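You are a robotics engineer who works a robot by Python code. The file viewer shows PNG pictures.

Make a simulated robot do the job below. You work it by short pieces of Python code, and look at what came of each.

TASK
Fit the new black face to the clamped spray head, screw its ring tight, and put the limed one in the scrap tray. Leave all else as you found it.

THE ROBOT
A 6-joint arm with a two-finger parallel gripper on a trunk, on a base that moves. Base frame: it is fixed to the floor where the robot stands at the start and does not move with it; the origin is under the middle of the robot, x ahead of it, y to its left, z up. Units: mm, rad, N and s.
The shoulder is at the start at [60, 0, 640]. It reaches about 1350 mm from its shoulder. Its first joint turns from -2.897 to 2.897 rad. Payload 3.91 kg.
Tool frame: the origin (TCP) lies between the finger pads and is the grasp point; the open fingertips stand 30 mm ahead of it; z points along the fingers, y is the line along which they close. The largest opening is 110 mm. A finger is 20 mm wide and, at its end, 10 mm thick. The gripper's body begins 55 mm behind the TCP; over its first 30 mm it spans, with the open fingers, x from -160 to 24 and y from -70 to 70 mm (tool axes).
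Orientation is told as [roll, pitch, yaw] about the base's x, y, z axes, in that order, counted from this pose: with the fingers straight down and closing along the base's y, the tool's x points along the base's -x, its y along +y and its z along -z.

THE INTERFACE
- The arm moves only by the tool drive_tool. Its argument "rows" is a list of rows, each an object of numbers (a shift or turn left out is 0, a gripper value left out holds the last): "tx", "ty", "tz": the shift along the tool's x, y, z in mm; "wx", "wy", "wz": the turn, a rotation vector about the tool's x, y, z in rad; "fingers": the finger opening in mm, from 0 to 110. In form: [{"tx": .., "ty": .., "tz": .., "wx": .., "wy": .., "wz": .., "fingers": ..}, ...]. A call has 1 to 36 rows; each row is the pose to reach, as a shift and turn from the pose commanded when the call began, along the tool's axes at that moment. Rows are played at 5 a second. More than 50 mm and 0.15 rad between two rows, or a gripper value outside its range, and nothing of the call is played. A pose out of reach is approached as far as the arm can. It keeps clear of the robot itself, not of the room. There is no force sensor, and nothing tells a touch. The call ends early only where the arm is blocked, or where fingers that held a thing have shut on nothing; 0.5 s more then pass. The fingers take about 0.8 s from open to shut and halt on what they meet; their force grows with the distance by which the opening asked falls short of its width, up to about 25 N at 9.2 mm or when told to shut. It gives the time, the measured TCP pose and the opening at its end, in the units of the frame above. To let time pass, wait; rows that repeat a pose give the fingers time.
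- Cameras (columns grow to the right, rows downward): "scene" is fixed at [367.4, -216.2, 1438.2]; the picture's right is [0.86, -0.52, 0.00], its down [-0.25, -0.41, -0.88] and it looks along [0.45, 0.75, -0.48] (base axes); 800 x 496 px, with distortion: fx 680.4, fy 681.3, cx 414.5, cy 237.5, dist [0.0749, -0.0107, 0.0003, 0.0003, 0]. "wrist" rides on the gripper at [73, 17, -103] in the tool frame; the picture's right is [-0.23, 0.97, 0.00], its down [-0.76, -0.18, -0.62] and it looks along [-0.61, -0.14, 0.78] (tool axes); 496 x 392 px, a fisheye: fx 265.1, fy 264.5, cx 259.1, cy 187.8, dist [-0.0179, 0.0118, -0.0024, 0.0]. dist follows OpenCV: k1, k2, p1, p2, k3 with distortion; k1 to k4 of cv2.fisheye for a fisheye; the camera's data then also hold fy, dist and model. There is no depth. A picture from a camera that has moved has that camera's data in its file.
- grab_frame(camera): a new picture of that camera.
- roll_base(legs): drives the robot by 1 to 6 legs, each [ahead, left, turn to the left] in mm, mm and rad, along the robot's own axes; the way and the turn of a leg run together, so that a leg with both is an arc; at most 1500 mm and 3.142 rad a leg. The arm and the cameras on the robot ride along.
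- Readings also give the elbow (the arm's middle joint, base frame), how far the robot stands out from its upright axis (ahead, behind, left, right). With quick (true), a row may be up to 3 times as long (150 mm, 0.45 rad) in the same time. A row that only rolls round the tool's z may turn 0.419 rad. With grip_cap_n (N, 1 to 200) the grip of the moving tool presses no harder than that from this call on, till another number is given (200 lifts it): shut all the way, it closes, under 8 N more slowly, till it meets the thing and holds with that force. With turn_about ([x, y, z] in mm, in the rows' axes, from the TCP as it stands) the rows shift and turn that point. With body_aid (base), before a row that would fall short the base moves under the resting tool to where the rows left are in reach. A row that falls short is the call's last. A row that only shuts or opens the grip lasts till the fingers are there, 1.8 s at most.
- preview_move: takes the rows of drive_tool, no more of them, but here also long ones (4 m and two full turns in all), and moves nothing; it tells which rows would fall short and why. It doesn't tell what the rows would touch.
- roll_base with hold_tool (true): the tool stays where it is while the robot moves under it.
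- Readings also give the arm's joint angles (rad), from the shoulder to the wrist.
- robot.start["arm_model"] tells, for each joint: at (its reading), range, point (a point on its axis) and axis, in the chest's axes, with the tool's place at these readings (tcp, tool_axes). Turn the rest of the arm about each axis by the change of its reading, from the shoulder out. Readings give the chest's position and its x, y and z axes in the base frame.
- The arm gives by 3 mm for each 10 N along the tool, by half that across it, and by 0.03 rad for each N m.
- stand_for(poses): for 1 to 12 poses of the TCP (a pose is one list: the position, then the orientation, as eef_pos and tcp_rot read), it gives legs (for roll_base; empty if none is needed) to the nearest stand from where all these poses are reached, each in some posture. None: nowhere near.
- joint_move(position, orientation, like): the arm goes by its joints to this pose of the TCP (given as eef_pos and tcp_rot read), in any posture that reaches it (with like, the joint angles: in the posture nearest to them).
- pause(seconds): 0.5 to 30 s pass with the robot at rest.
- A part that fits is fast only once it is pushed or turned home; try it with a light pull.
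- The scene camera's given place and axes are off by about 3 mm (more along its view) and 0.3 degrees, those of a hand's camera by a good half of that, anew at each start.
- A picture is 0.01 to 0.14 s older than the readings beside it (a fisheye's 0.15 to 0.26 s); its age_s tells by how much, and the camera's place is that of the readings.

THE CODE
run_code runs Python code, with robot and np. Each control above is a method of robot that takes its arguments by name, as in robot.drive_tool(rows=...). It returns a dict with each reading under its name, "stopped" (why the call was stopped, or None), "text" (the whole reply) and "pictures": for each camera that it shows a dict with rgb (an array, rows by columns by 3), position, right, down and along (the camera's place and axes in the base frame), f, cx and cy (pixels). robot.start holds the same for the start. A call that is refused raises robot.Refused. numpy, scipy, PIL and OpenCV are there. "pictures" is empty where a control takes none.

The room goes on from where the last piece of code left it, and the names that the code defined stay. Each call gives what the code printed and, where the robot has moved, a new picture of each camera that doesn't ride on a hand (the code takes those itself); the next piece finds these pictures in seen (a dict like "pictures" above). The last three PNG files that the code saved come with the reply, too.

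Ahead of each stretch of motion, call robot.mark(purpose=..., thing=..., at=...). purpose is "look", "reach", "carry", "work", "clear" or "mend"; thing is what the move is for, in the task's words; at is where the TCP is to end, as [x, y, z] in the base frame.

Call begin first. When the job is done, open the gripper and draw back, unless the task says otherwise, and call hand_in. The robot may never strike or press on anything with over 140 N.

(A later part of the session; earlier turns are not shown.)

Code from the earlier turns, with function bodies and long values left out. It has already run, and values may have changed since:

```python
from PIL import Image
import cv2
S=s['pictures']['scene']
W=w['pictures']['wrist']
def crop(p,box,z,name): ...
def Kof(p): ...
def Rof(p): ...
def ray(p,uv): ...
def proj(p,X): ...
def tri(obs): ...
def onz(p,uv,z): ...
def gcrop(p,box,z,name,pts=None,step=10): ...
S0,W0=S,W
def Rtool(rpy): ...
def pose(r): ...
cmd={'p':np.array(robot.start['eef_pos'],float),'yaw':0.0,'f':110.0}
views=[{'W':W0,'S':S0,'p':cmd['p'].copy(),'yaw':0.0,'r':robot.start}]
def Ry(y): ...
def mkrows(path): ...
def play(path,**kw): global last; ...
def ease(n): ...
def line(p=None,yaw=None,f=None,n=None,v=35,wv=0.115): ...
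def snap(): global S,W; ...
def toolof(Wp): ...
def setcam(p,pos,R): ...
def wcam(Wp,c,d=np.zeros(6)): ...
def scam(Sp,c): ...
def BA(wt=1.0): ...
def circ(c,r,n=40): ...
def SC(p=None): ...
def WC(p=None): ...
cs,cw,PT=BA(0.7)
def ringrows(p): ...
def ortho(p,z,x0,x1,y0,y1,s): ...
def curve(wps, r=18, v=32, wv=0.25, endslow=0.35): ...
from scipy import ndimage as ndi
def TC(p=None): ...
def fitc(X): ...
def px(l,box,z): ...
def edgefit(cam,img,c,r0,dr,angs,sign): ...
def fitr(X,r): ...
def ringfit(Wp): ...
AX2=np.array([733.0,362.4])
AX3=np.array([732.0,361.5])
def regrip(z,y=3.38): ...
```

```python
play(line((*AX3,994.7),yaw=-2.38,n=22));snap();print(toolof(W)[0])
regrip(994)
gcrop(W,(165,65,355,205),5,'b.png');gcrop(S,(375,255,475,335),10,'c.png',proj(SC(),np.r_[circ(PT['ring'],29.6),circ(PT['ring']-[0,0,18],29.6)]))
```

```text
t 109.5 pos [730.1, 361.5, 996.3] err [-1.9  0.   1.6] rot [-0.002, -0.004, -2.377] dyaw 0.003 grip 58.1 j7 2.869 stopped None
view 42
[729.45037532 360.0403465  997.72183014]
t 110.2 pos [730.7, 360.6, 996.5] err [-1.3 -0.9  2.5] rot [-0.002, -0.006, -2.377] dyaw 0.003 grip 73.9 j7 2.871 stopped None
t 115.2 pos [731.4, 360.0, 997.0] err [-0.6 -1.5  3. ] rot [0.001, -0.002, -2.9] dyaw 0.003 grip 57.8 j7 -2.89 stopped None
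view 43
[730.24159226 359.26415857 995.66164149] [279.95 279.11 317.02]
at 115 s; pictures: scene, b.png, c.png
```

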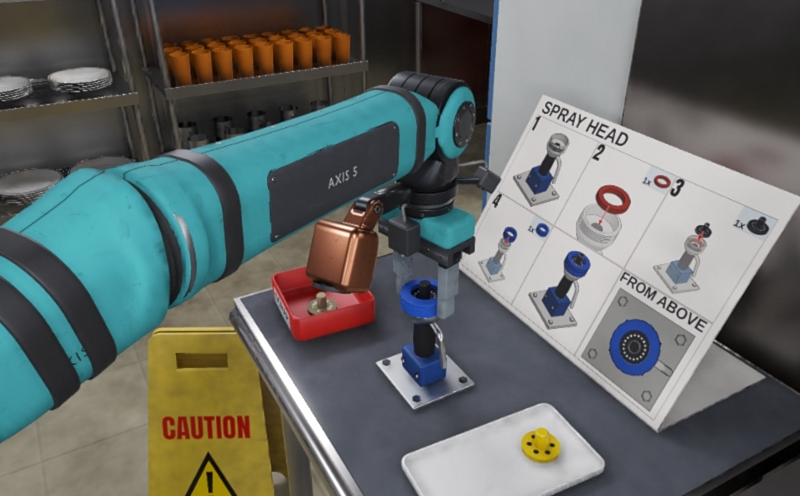

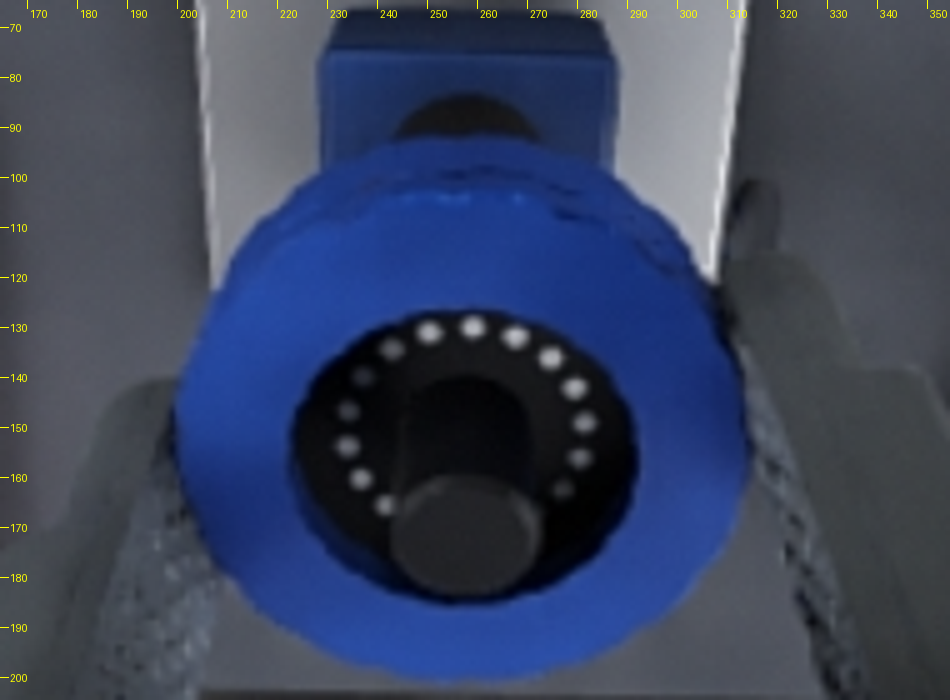

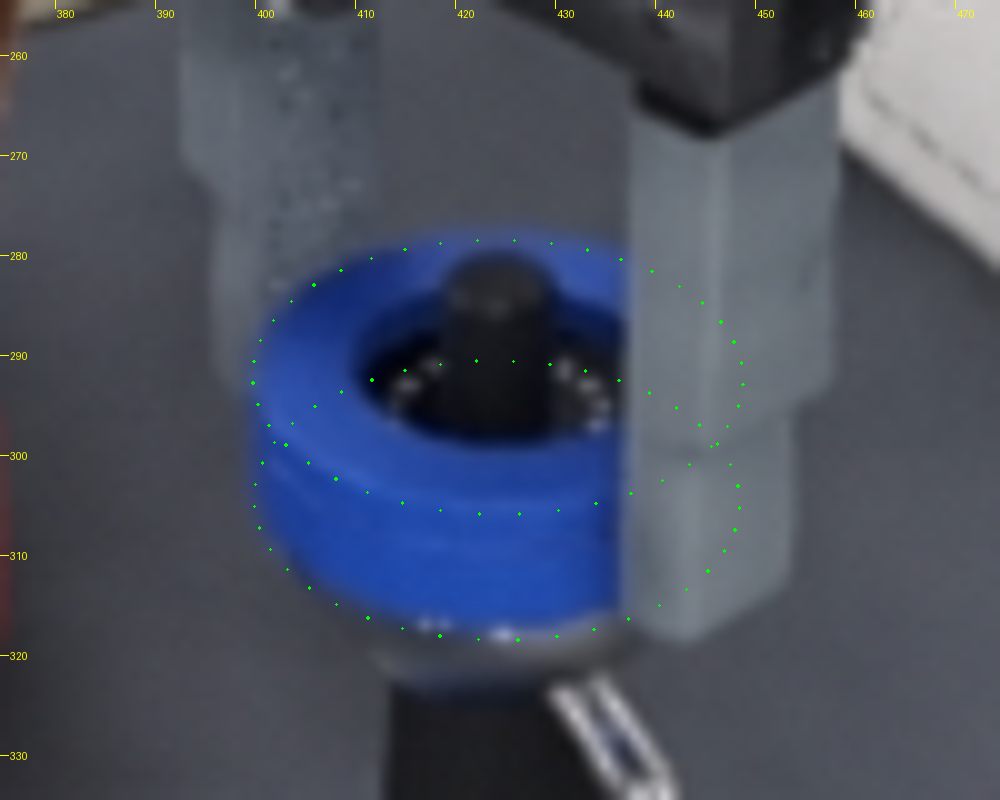

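```python
def lag(): return (last['tcp_rot'][2]-cmd['yaw']+np.pi)%(2*np.pi)-np.pi
play(line((*AX3,993.6),yaw=0.8,n=11));snap();print(ringrows(S))
while lag()<0.012 and cmd['yaw']>-1.9:
    play(line((*AX3,cmd['p'][2]-0.1),yaw=cmd['yaw']-0.45,n=3));snap();print(ringrows(S))
gcrop(views[-2]['W'],(165,65,355,205),5,'a.png');gcrop(W,(165,65,355,205),5,'b.png');gcrop(S,(375,255,475,335),10,'c.png',proj(SC(),np.r_[circ(PT['ring'],29.6),circ(PT['ring']-[0,0,18],29.6)]))
```

```text
t 118.0 pos [732.2, 361.8, 995.6] err [0.2 0.3 2. ] rot [-0.002, -0.001, 0.806] dyaw 0.006 grip 57.8 j7 -0.312 stopped None
view 44
[280.17 280.14 317.44]
t 119.1 pos [732.3, 361.7, 995.4] err [0.3 0.2 1.9] rot [-0.003, -0.001, 0.357] dyaw 0.007 grip 57.8 j7 0.14 stopped None
view 45
[280.35 280.05 317.54]
t 120.2 pos [732.4, 361.5, 995.3] err [0.4 0.  1.9] rot [-0.004, -0.002, -0.096] dyaw 0.004 grip 57.8 j7 0.59 stopped None
view 46
[280.64 271.17 317.63]
t 121.3 pos [732.3, 361.4, 995.2] err [ 0.3 -0.1  1.9] rot [-0.005, -0.003, -0.539] dyaw 0.011 grip 57.8 j7 1.035 stopped None
view 47
[280.6  280.99 316.73]
t 122.4 pos [729.9, 363.0, 994.6] err [-2.1  1.5  1.4] rot [0.0, 0.002, -0.982] dyaw 0.018 grip 58.6 j7 1.477 stopped None
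view 48
[271.14 280.72 317.88]
at 122 s; pictures: scene, a.png, b.png, c.png
```

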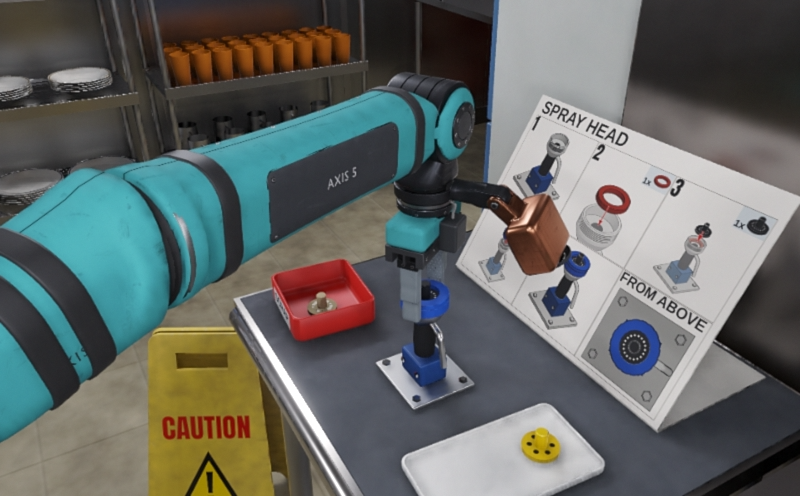

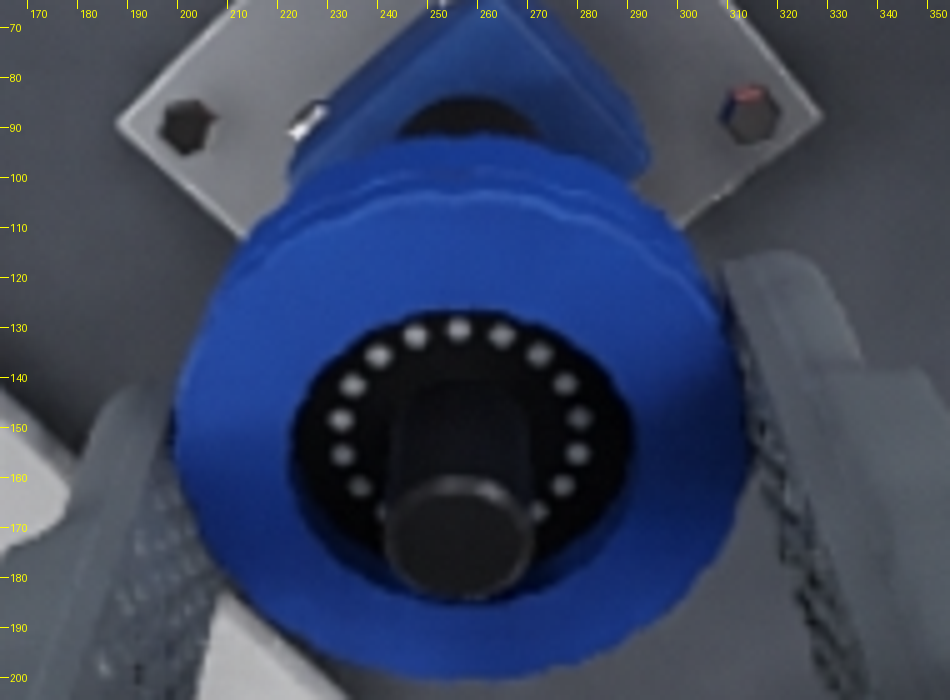

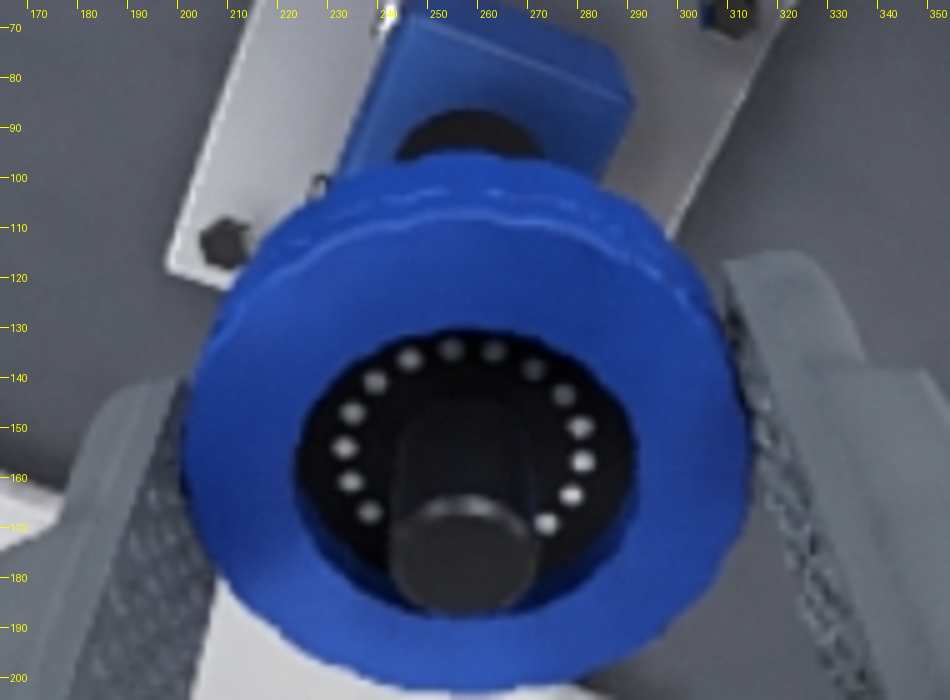

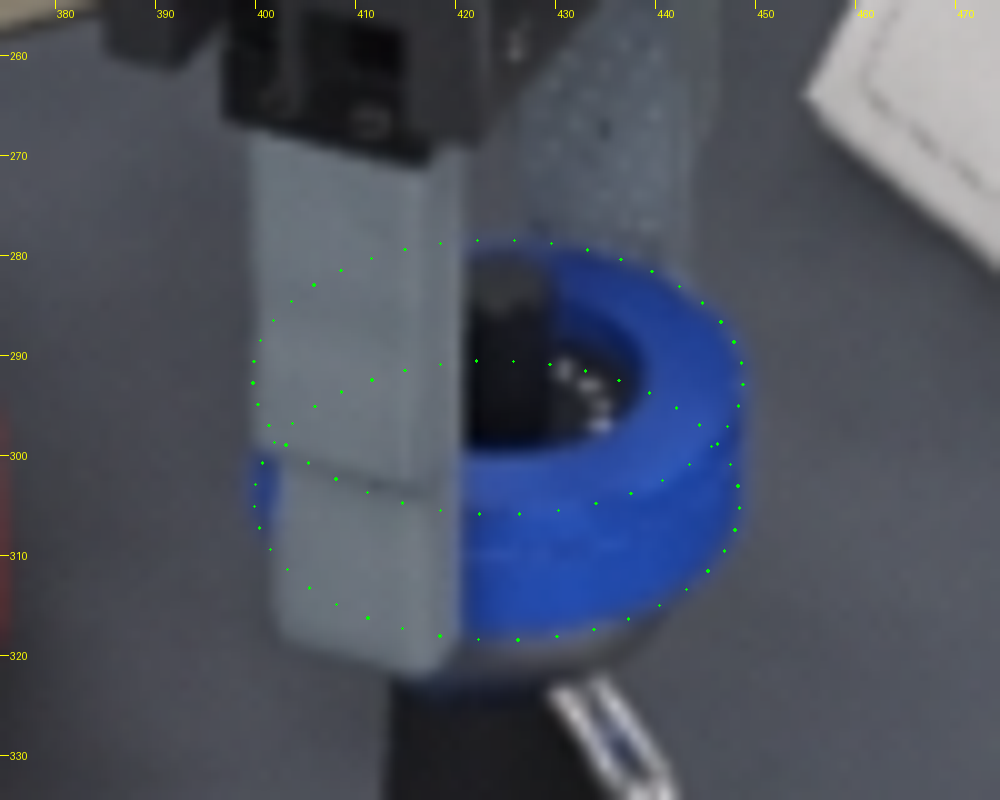

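```python
def unwrap(Wp):
    a=Wp['rgb'].astype(float)
    E=edgefit(TC(Wp),a[...,2],(-1,0,15.5),17.8,2.8,np.radians(np.r_[np.arange(-70,71,10),np.arange(150,211,10)]),1);c=fitr(E,17.9)[0]
    th=np.radians(np.arange(-70,70,0.125));out=[]
    for off in(0,np.pi):
        rs=np.arange(38 if off==0 else 32,26,-0.12)
        X=np.stack([c[0]+rs[:,None]*np.cos(th+off),c[1]+rs[:,None]*np.sin(th+off),15.5+0*rs[:,None]*th],-1)
        uv=proj(TC(Wp),X.reshape(-1,3)).reshape(len(rs),-1,2).astype(np.float32)
        o=cv2.remap(Wp['rgb'],uv[...,0],uv[...,1],cv2.INTER_CUBIC).astype(float)
        g=o[...,1] if off==0 else o[...,2]-o[...,0]
        g=g-ndi.gaussian_filter(g,14);out.append(np.clip(128+g*(9 if off==0 else 3),0,255))
    return np.vstack(out).astype(np.uint8),c
L=[unwrap(views[i]['W']) for i in range(44,49)];print([l[1] for l in L])
Image.fromarray(np.vstack([np.vstack([l[0],np.zeros((6,l[0].shape[1]),np.uint8)]) for l in L])).save('a.png')
```

```text
[array([-0.93, -0.17]), array([-0.83, -0.27]), array([-0.76, -0.27]), array([-0.84, -0.27]), array([-2.86, -0.34])]
at 122 s; pictures: a.png
```

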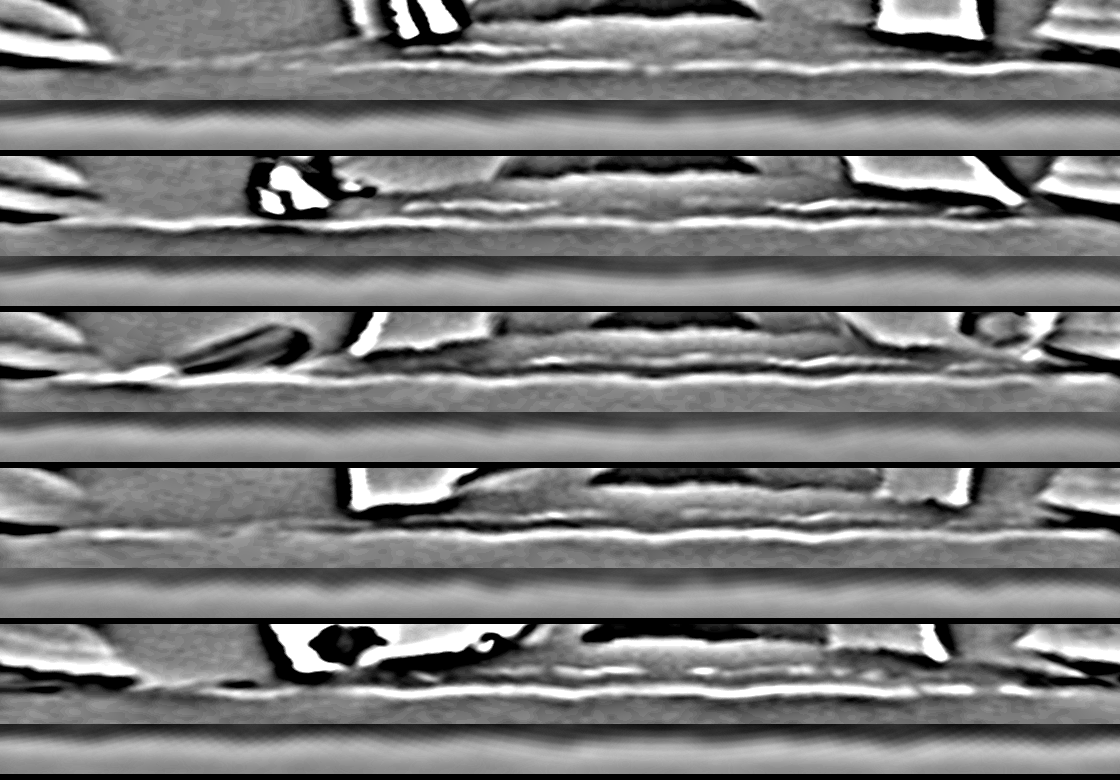

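```python
play(line(yaw=cmd['yaw']-0.2,n=3));snap();print(ringrows(S))
L=[unwrap(views[i]['W']) for i in range(47,50)];print([l[1] for l in L])
Image.fromarray(np.vstack([np.vstack([l[0],np.zeros((6,l[0].shape[1]),np.uint8)]) for l in L])).resize((1120,936)).save('a.png')
gcrop(W,(165,65,355,215),5,'b.png')
def phase(Wp):
    c=unwrap(Wp)[1];a=Wp['rgb'].astype(float);th=np.radians(np.arange(115,245,0.5))
    E=edgefit(TC(Wp),a[...,2]-a[...,0],(*c,15.5),29.8,2,th,-1);r=np.linalg.norm(E[:,:2]-c,axis=1);r-=np.polyval(np.polyfit(th,r,4),th)
    sp={k:(r*np.exp(-1j*k*th)).mean() for k in range(12,40)};kb=max(sp,key=lambda k:abs(sp[k]))
    return kb,{k:(round(abs(sp[k]),3),round(-np.angle(sp[k])/k,3)) for k in (kb,20,24)}
for i in range(44,50): print(i,phase(views[i]['W']))
```

```text
t 123.5 pos [729.5, 360.0, 995.1] err [-2.5 -1.5  1.9] rot [0.0, 0.0, -1.168] dyaw 0.032 grip 58.1 j7 1.663 stopped None
view 49
[271.28 280.53 317.82]
[array([-0.84, -0.27]), array([-2.86, -0.34]), array([-0.65, -0.2 ])]
44 (18, {18: (np.float64(0.102), np.float64(0.034)), 20: (np.float64(0.025), np.float64(0.048)), 24: (np.float64(0.023), np.float64(-0.0))})
45 (18, {18: (np.float64(0.097), np.float64(0.041)), 20: (np.float64(0.019), np.float64(0.044)), 24: (np.float64(0.021), np.float64(-0.011))})
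46 (18, {18: (np.float64(0.104), np.float64(0.036)), 20: (np.float64(0.036), np.float64(0.017)), 24: (np.float64(0.009), np.float64(0.019))})
47 (18, {18: (np.float64(0.1), np.float64(0.037)), 20: (np.float64(0.026), np.float64(0.058)), 24: (np.float64(0.032), np.float64(0.021))})
48 (18, {18: (np.float64(0.114), np.float64(-0.158)), 20: (np.float64(0.05), np.float64(0.154)), 24: (np.float64(0.018), np.float64(-0.117))})
49 (18, {18: (np.float64(0.103), np.float64(0.013)), 20: (np.float64(0.017), np.float64(-0.008)), 24: (np.float64(0.005), np.float64(-0.033))})
at 124 s; pictures: scene, a.png, b.png
```

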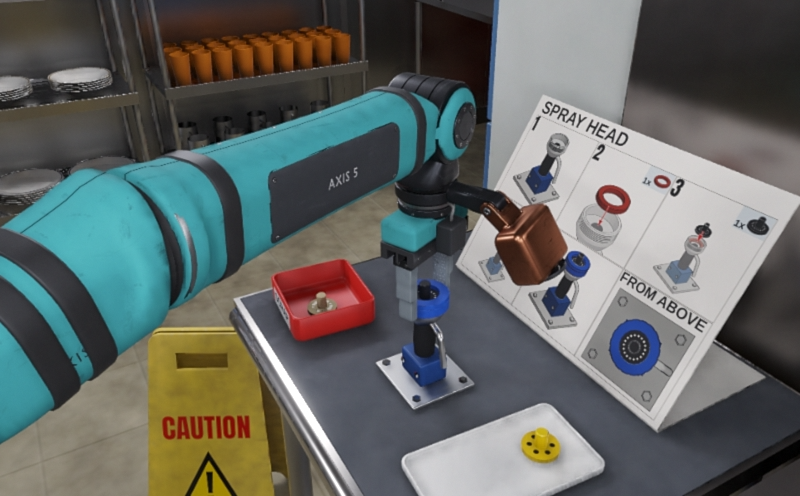

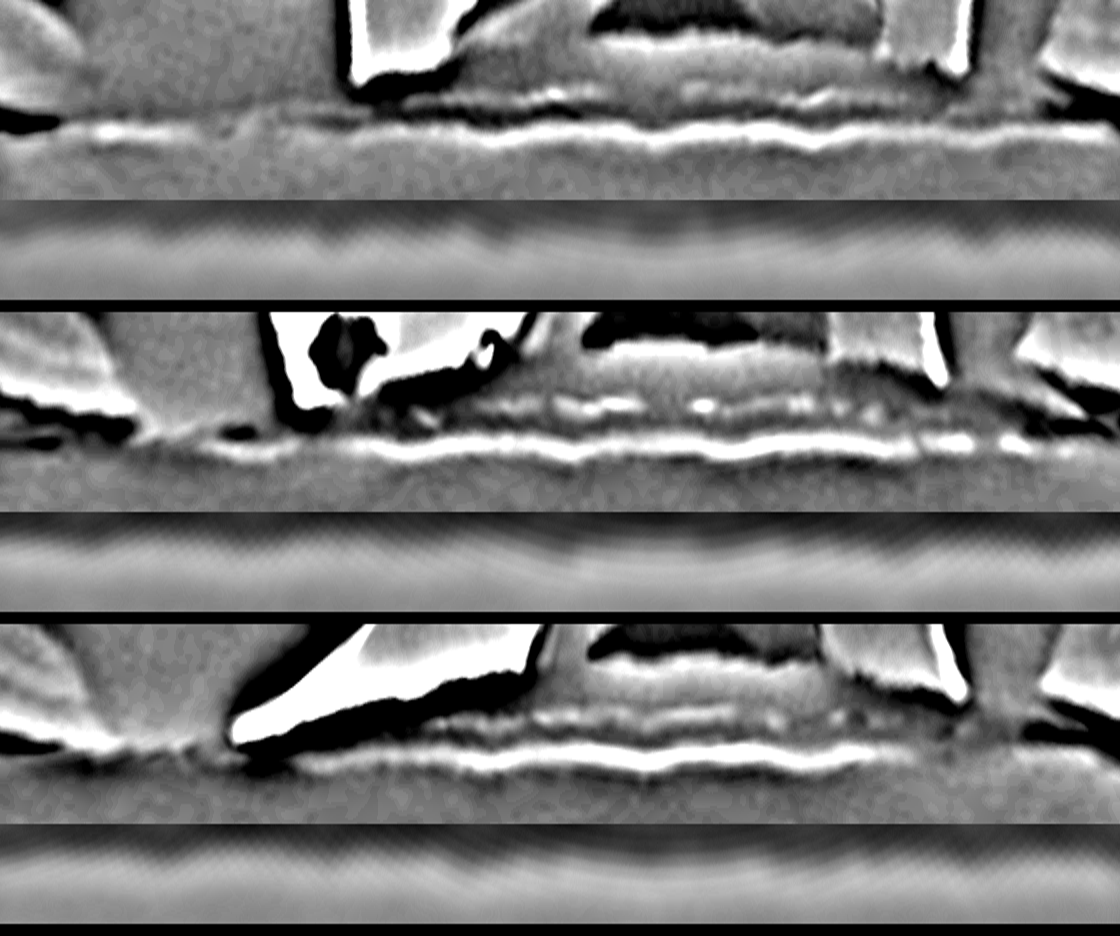

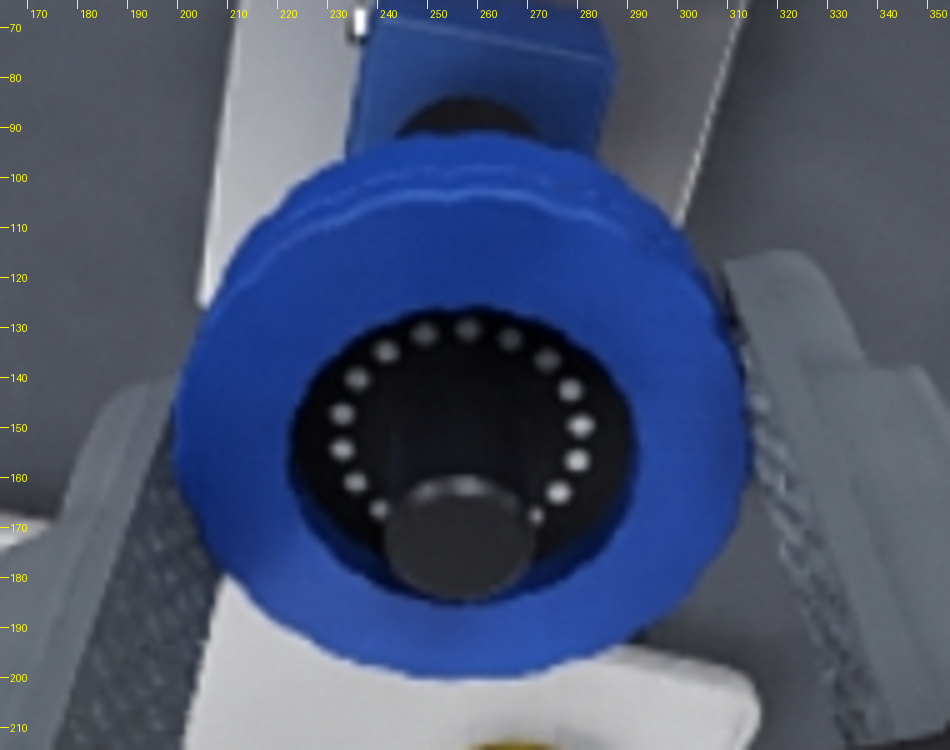

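```python
robot.mark(purpose='clear',thing='ring of the spray head',at=[660,355,1130])
y=cmd['yaw']
play([(cmd['p'],y,80),(cmd['p'],y,80)]+curve([(*AX3,1075,y,95),(660,355,1130,y,110)],r=30)[:0])
play(curve([(*AX3,1075,y,95),(660,355,1130,y,110)],r=30));snap();print(ringrows(S),ringrows(S0))
crop(W,(0,0,496,392),2,'a.png');crop(S,(250,240,630,496),3.5,'b.png');gcrop(S,(375,255,475,335),10,'c.png',proj(SC(),np.r_[circ(PT['ring'],29.6),circ(PT['ring']-[0,0,18],29.6),circ(PT['knob'],7,16)]))
```

```text
t 124.7 pos [729.7, 359.8, 995.3] err [-2.3 -1.7  2.1] rot [-0.001, 0.0, -1.199] dyaw 0.001 grip 80.3 j7 1.693 stopped None
t 126.7 pos [658.9, 353.1, 1132.2] err [-1.1 -1.9  2.2] rot [-0.002, -0.004, -1.201] dyaw -0.001 grip 108.2 j7 1.737 stopped None
view 50
[280.51 280.41 317.7 ] [280.45 280.43 317.7 ]
at 127 s; pictures: scene, a.png, b.png, c.png
```

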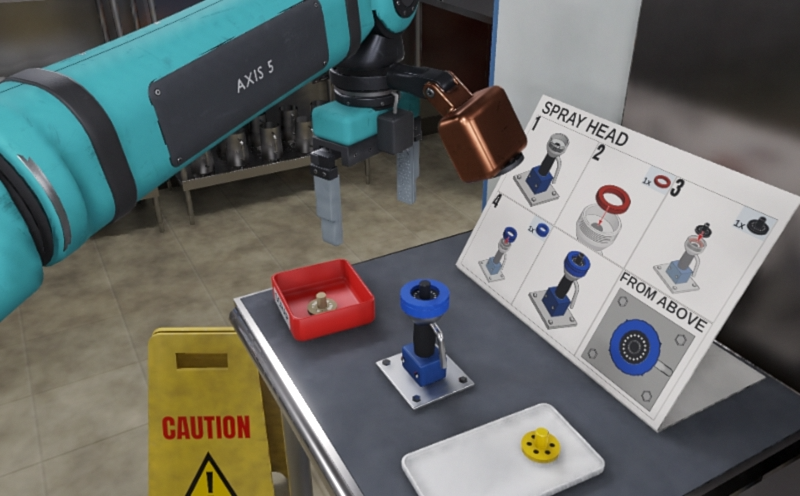

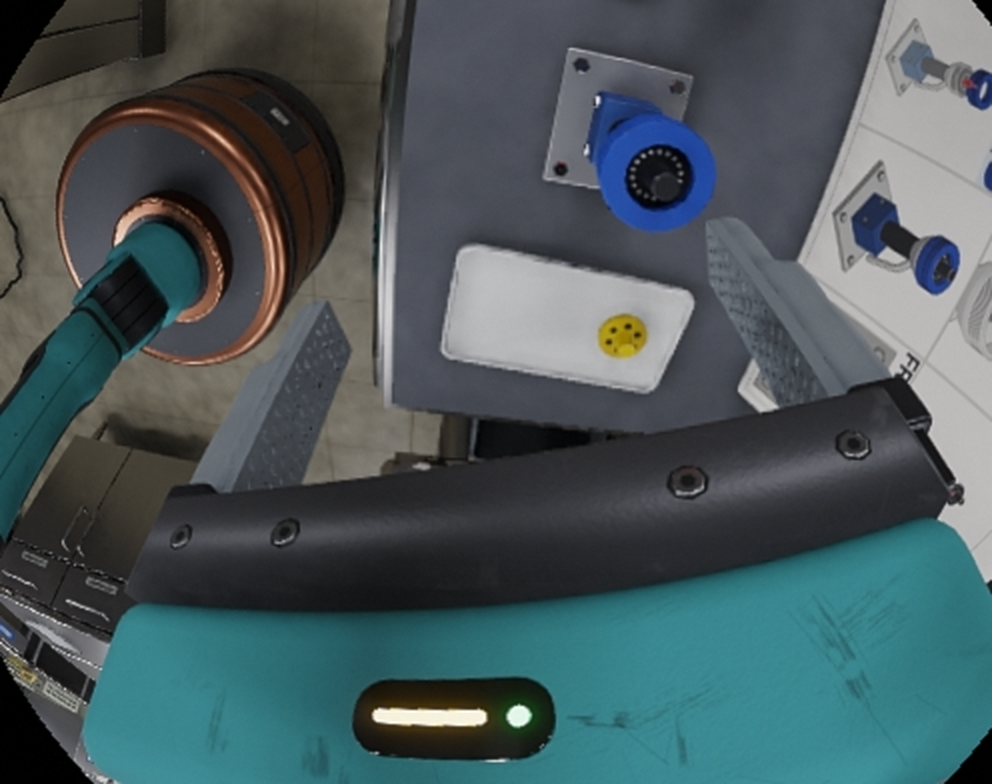

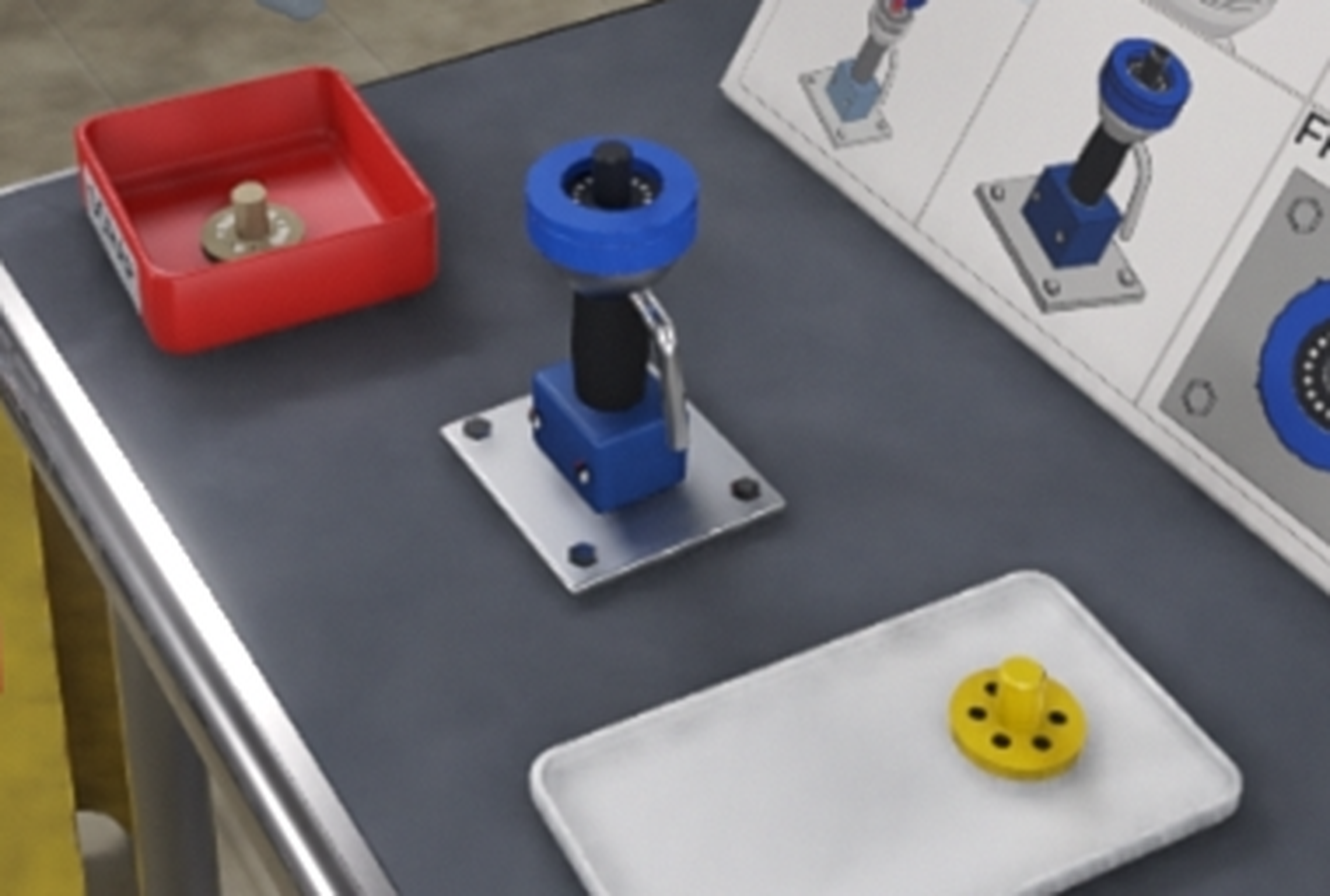

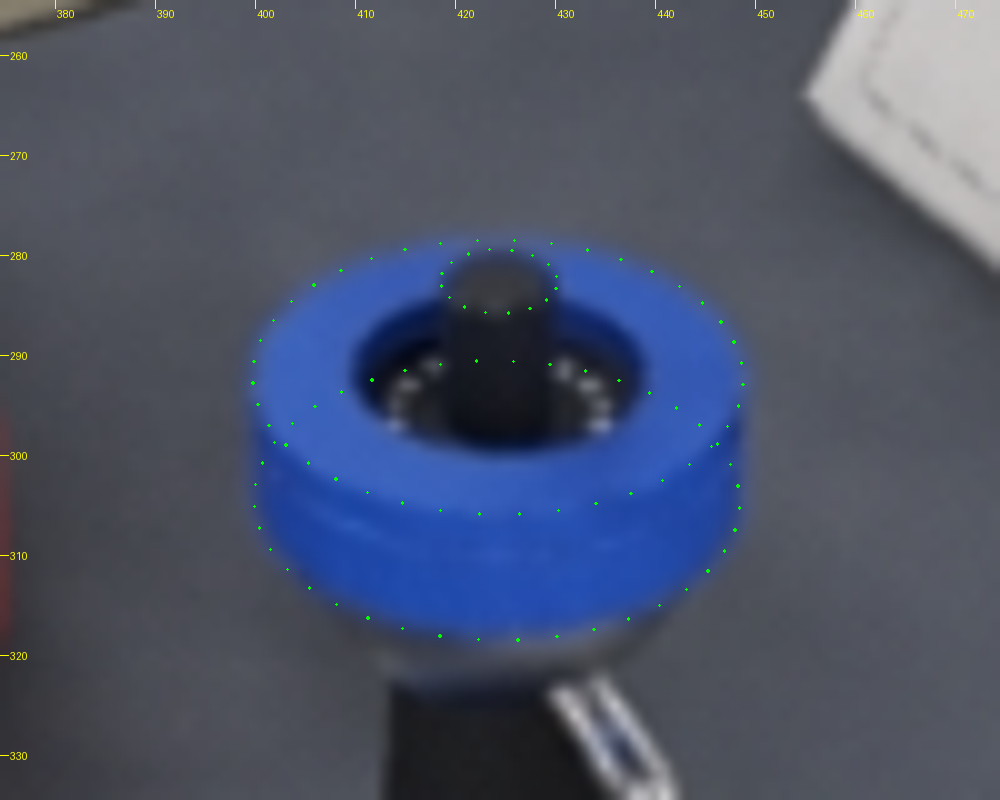

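Request:
hand_in()

```text
Handed in.
```

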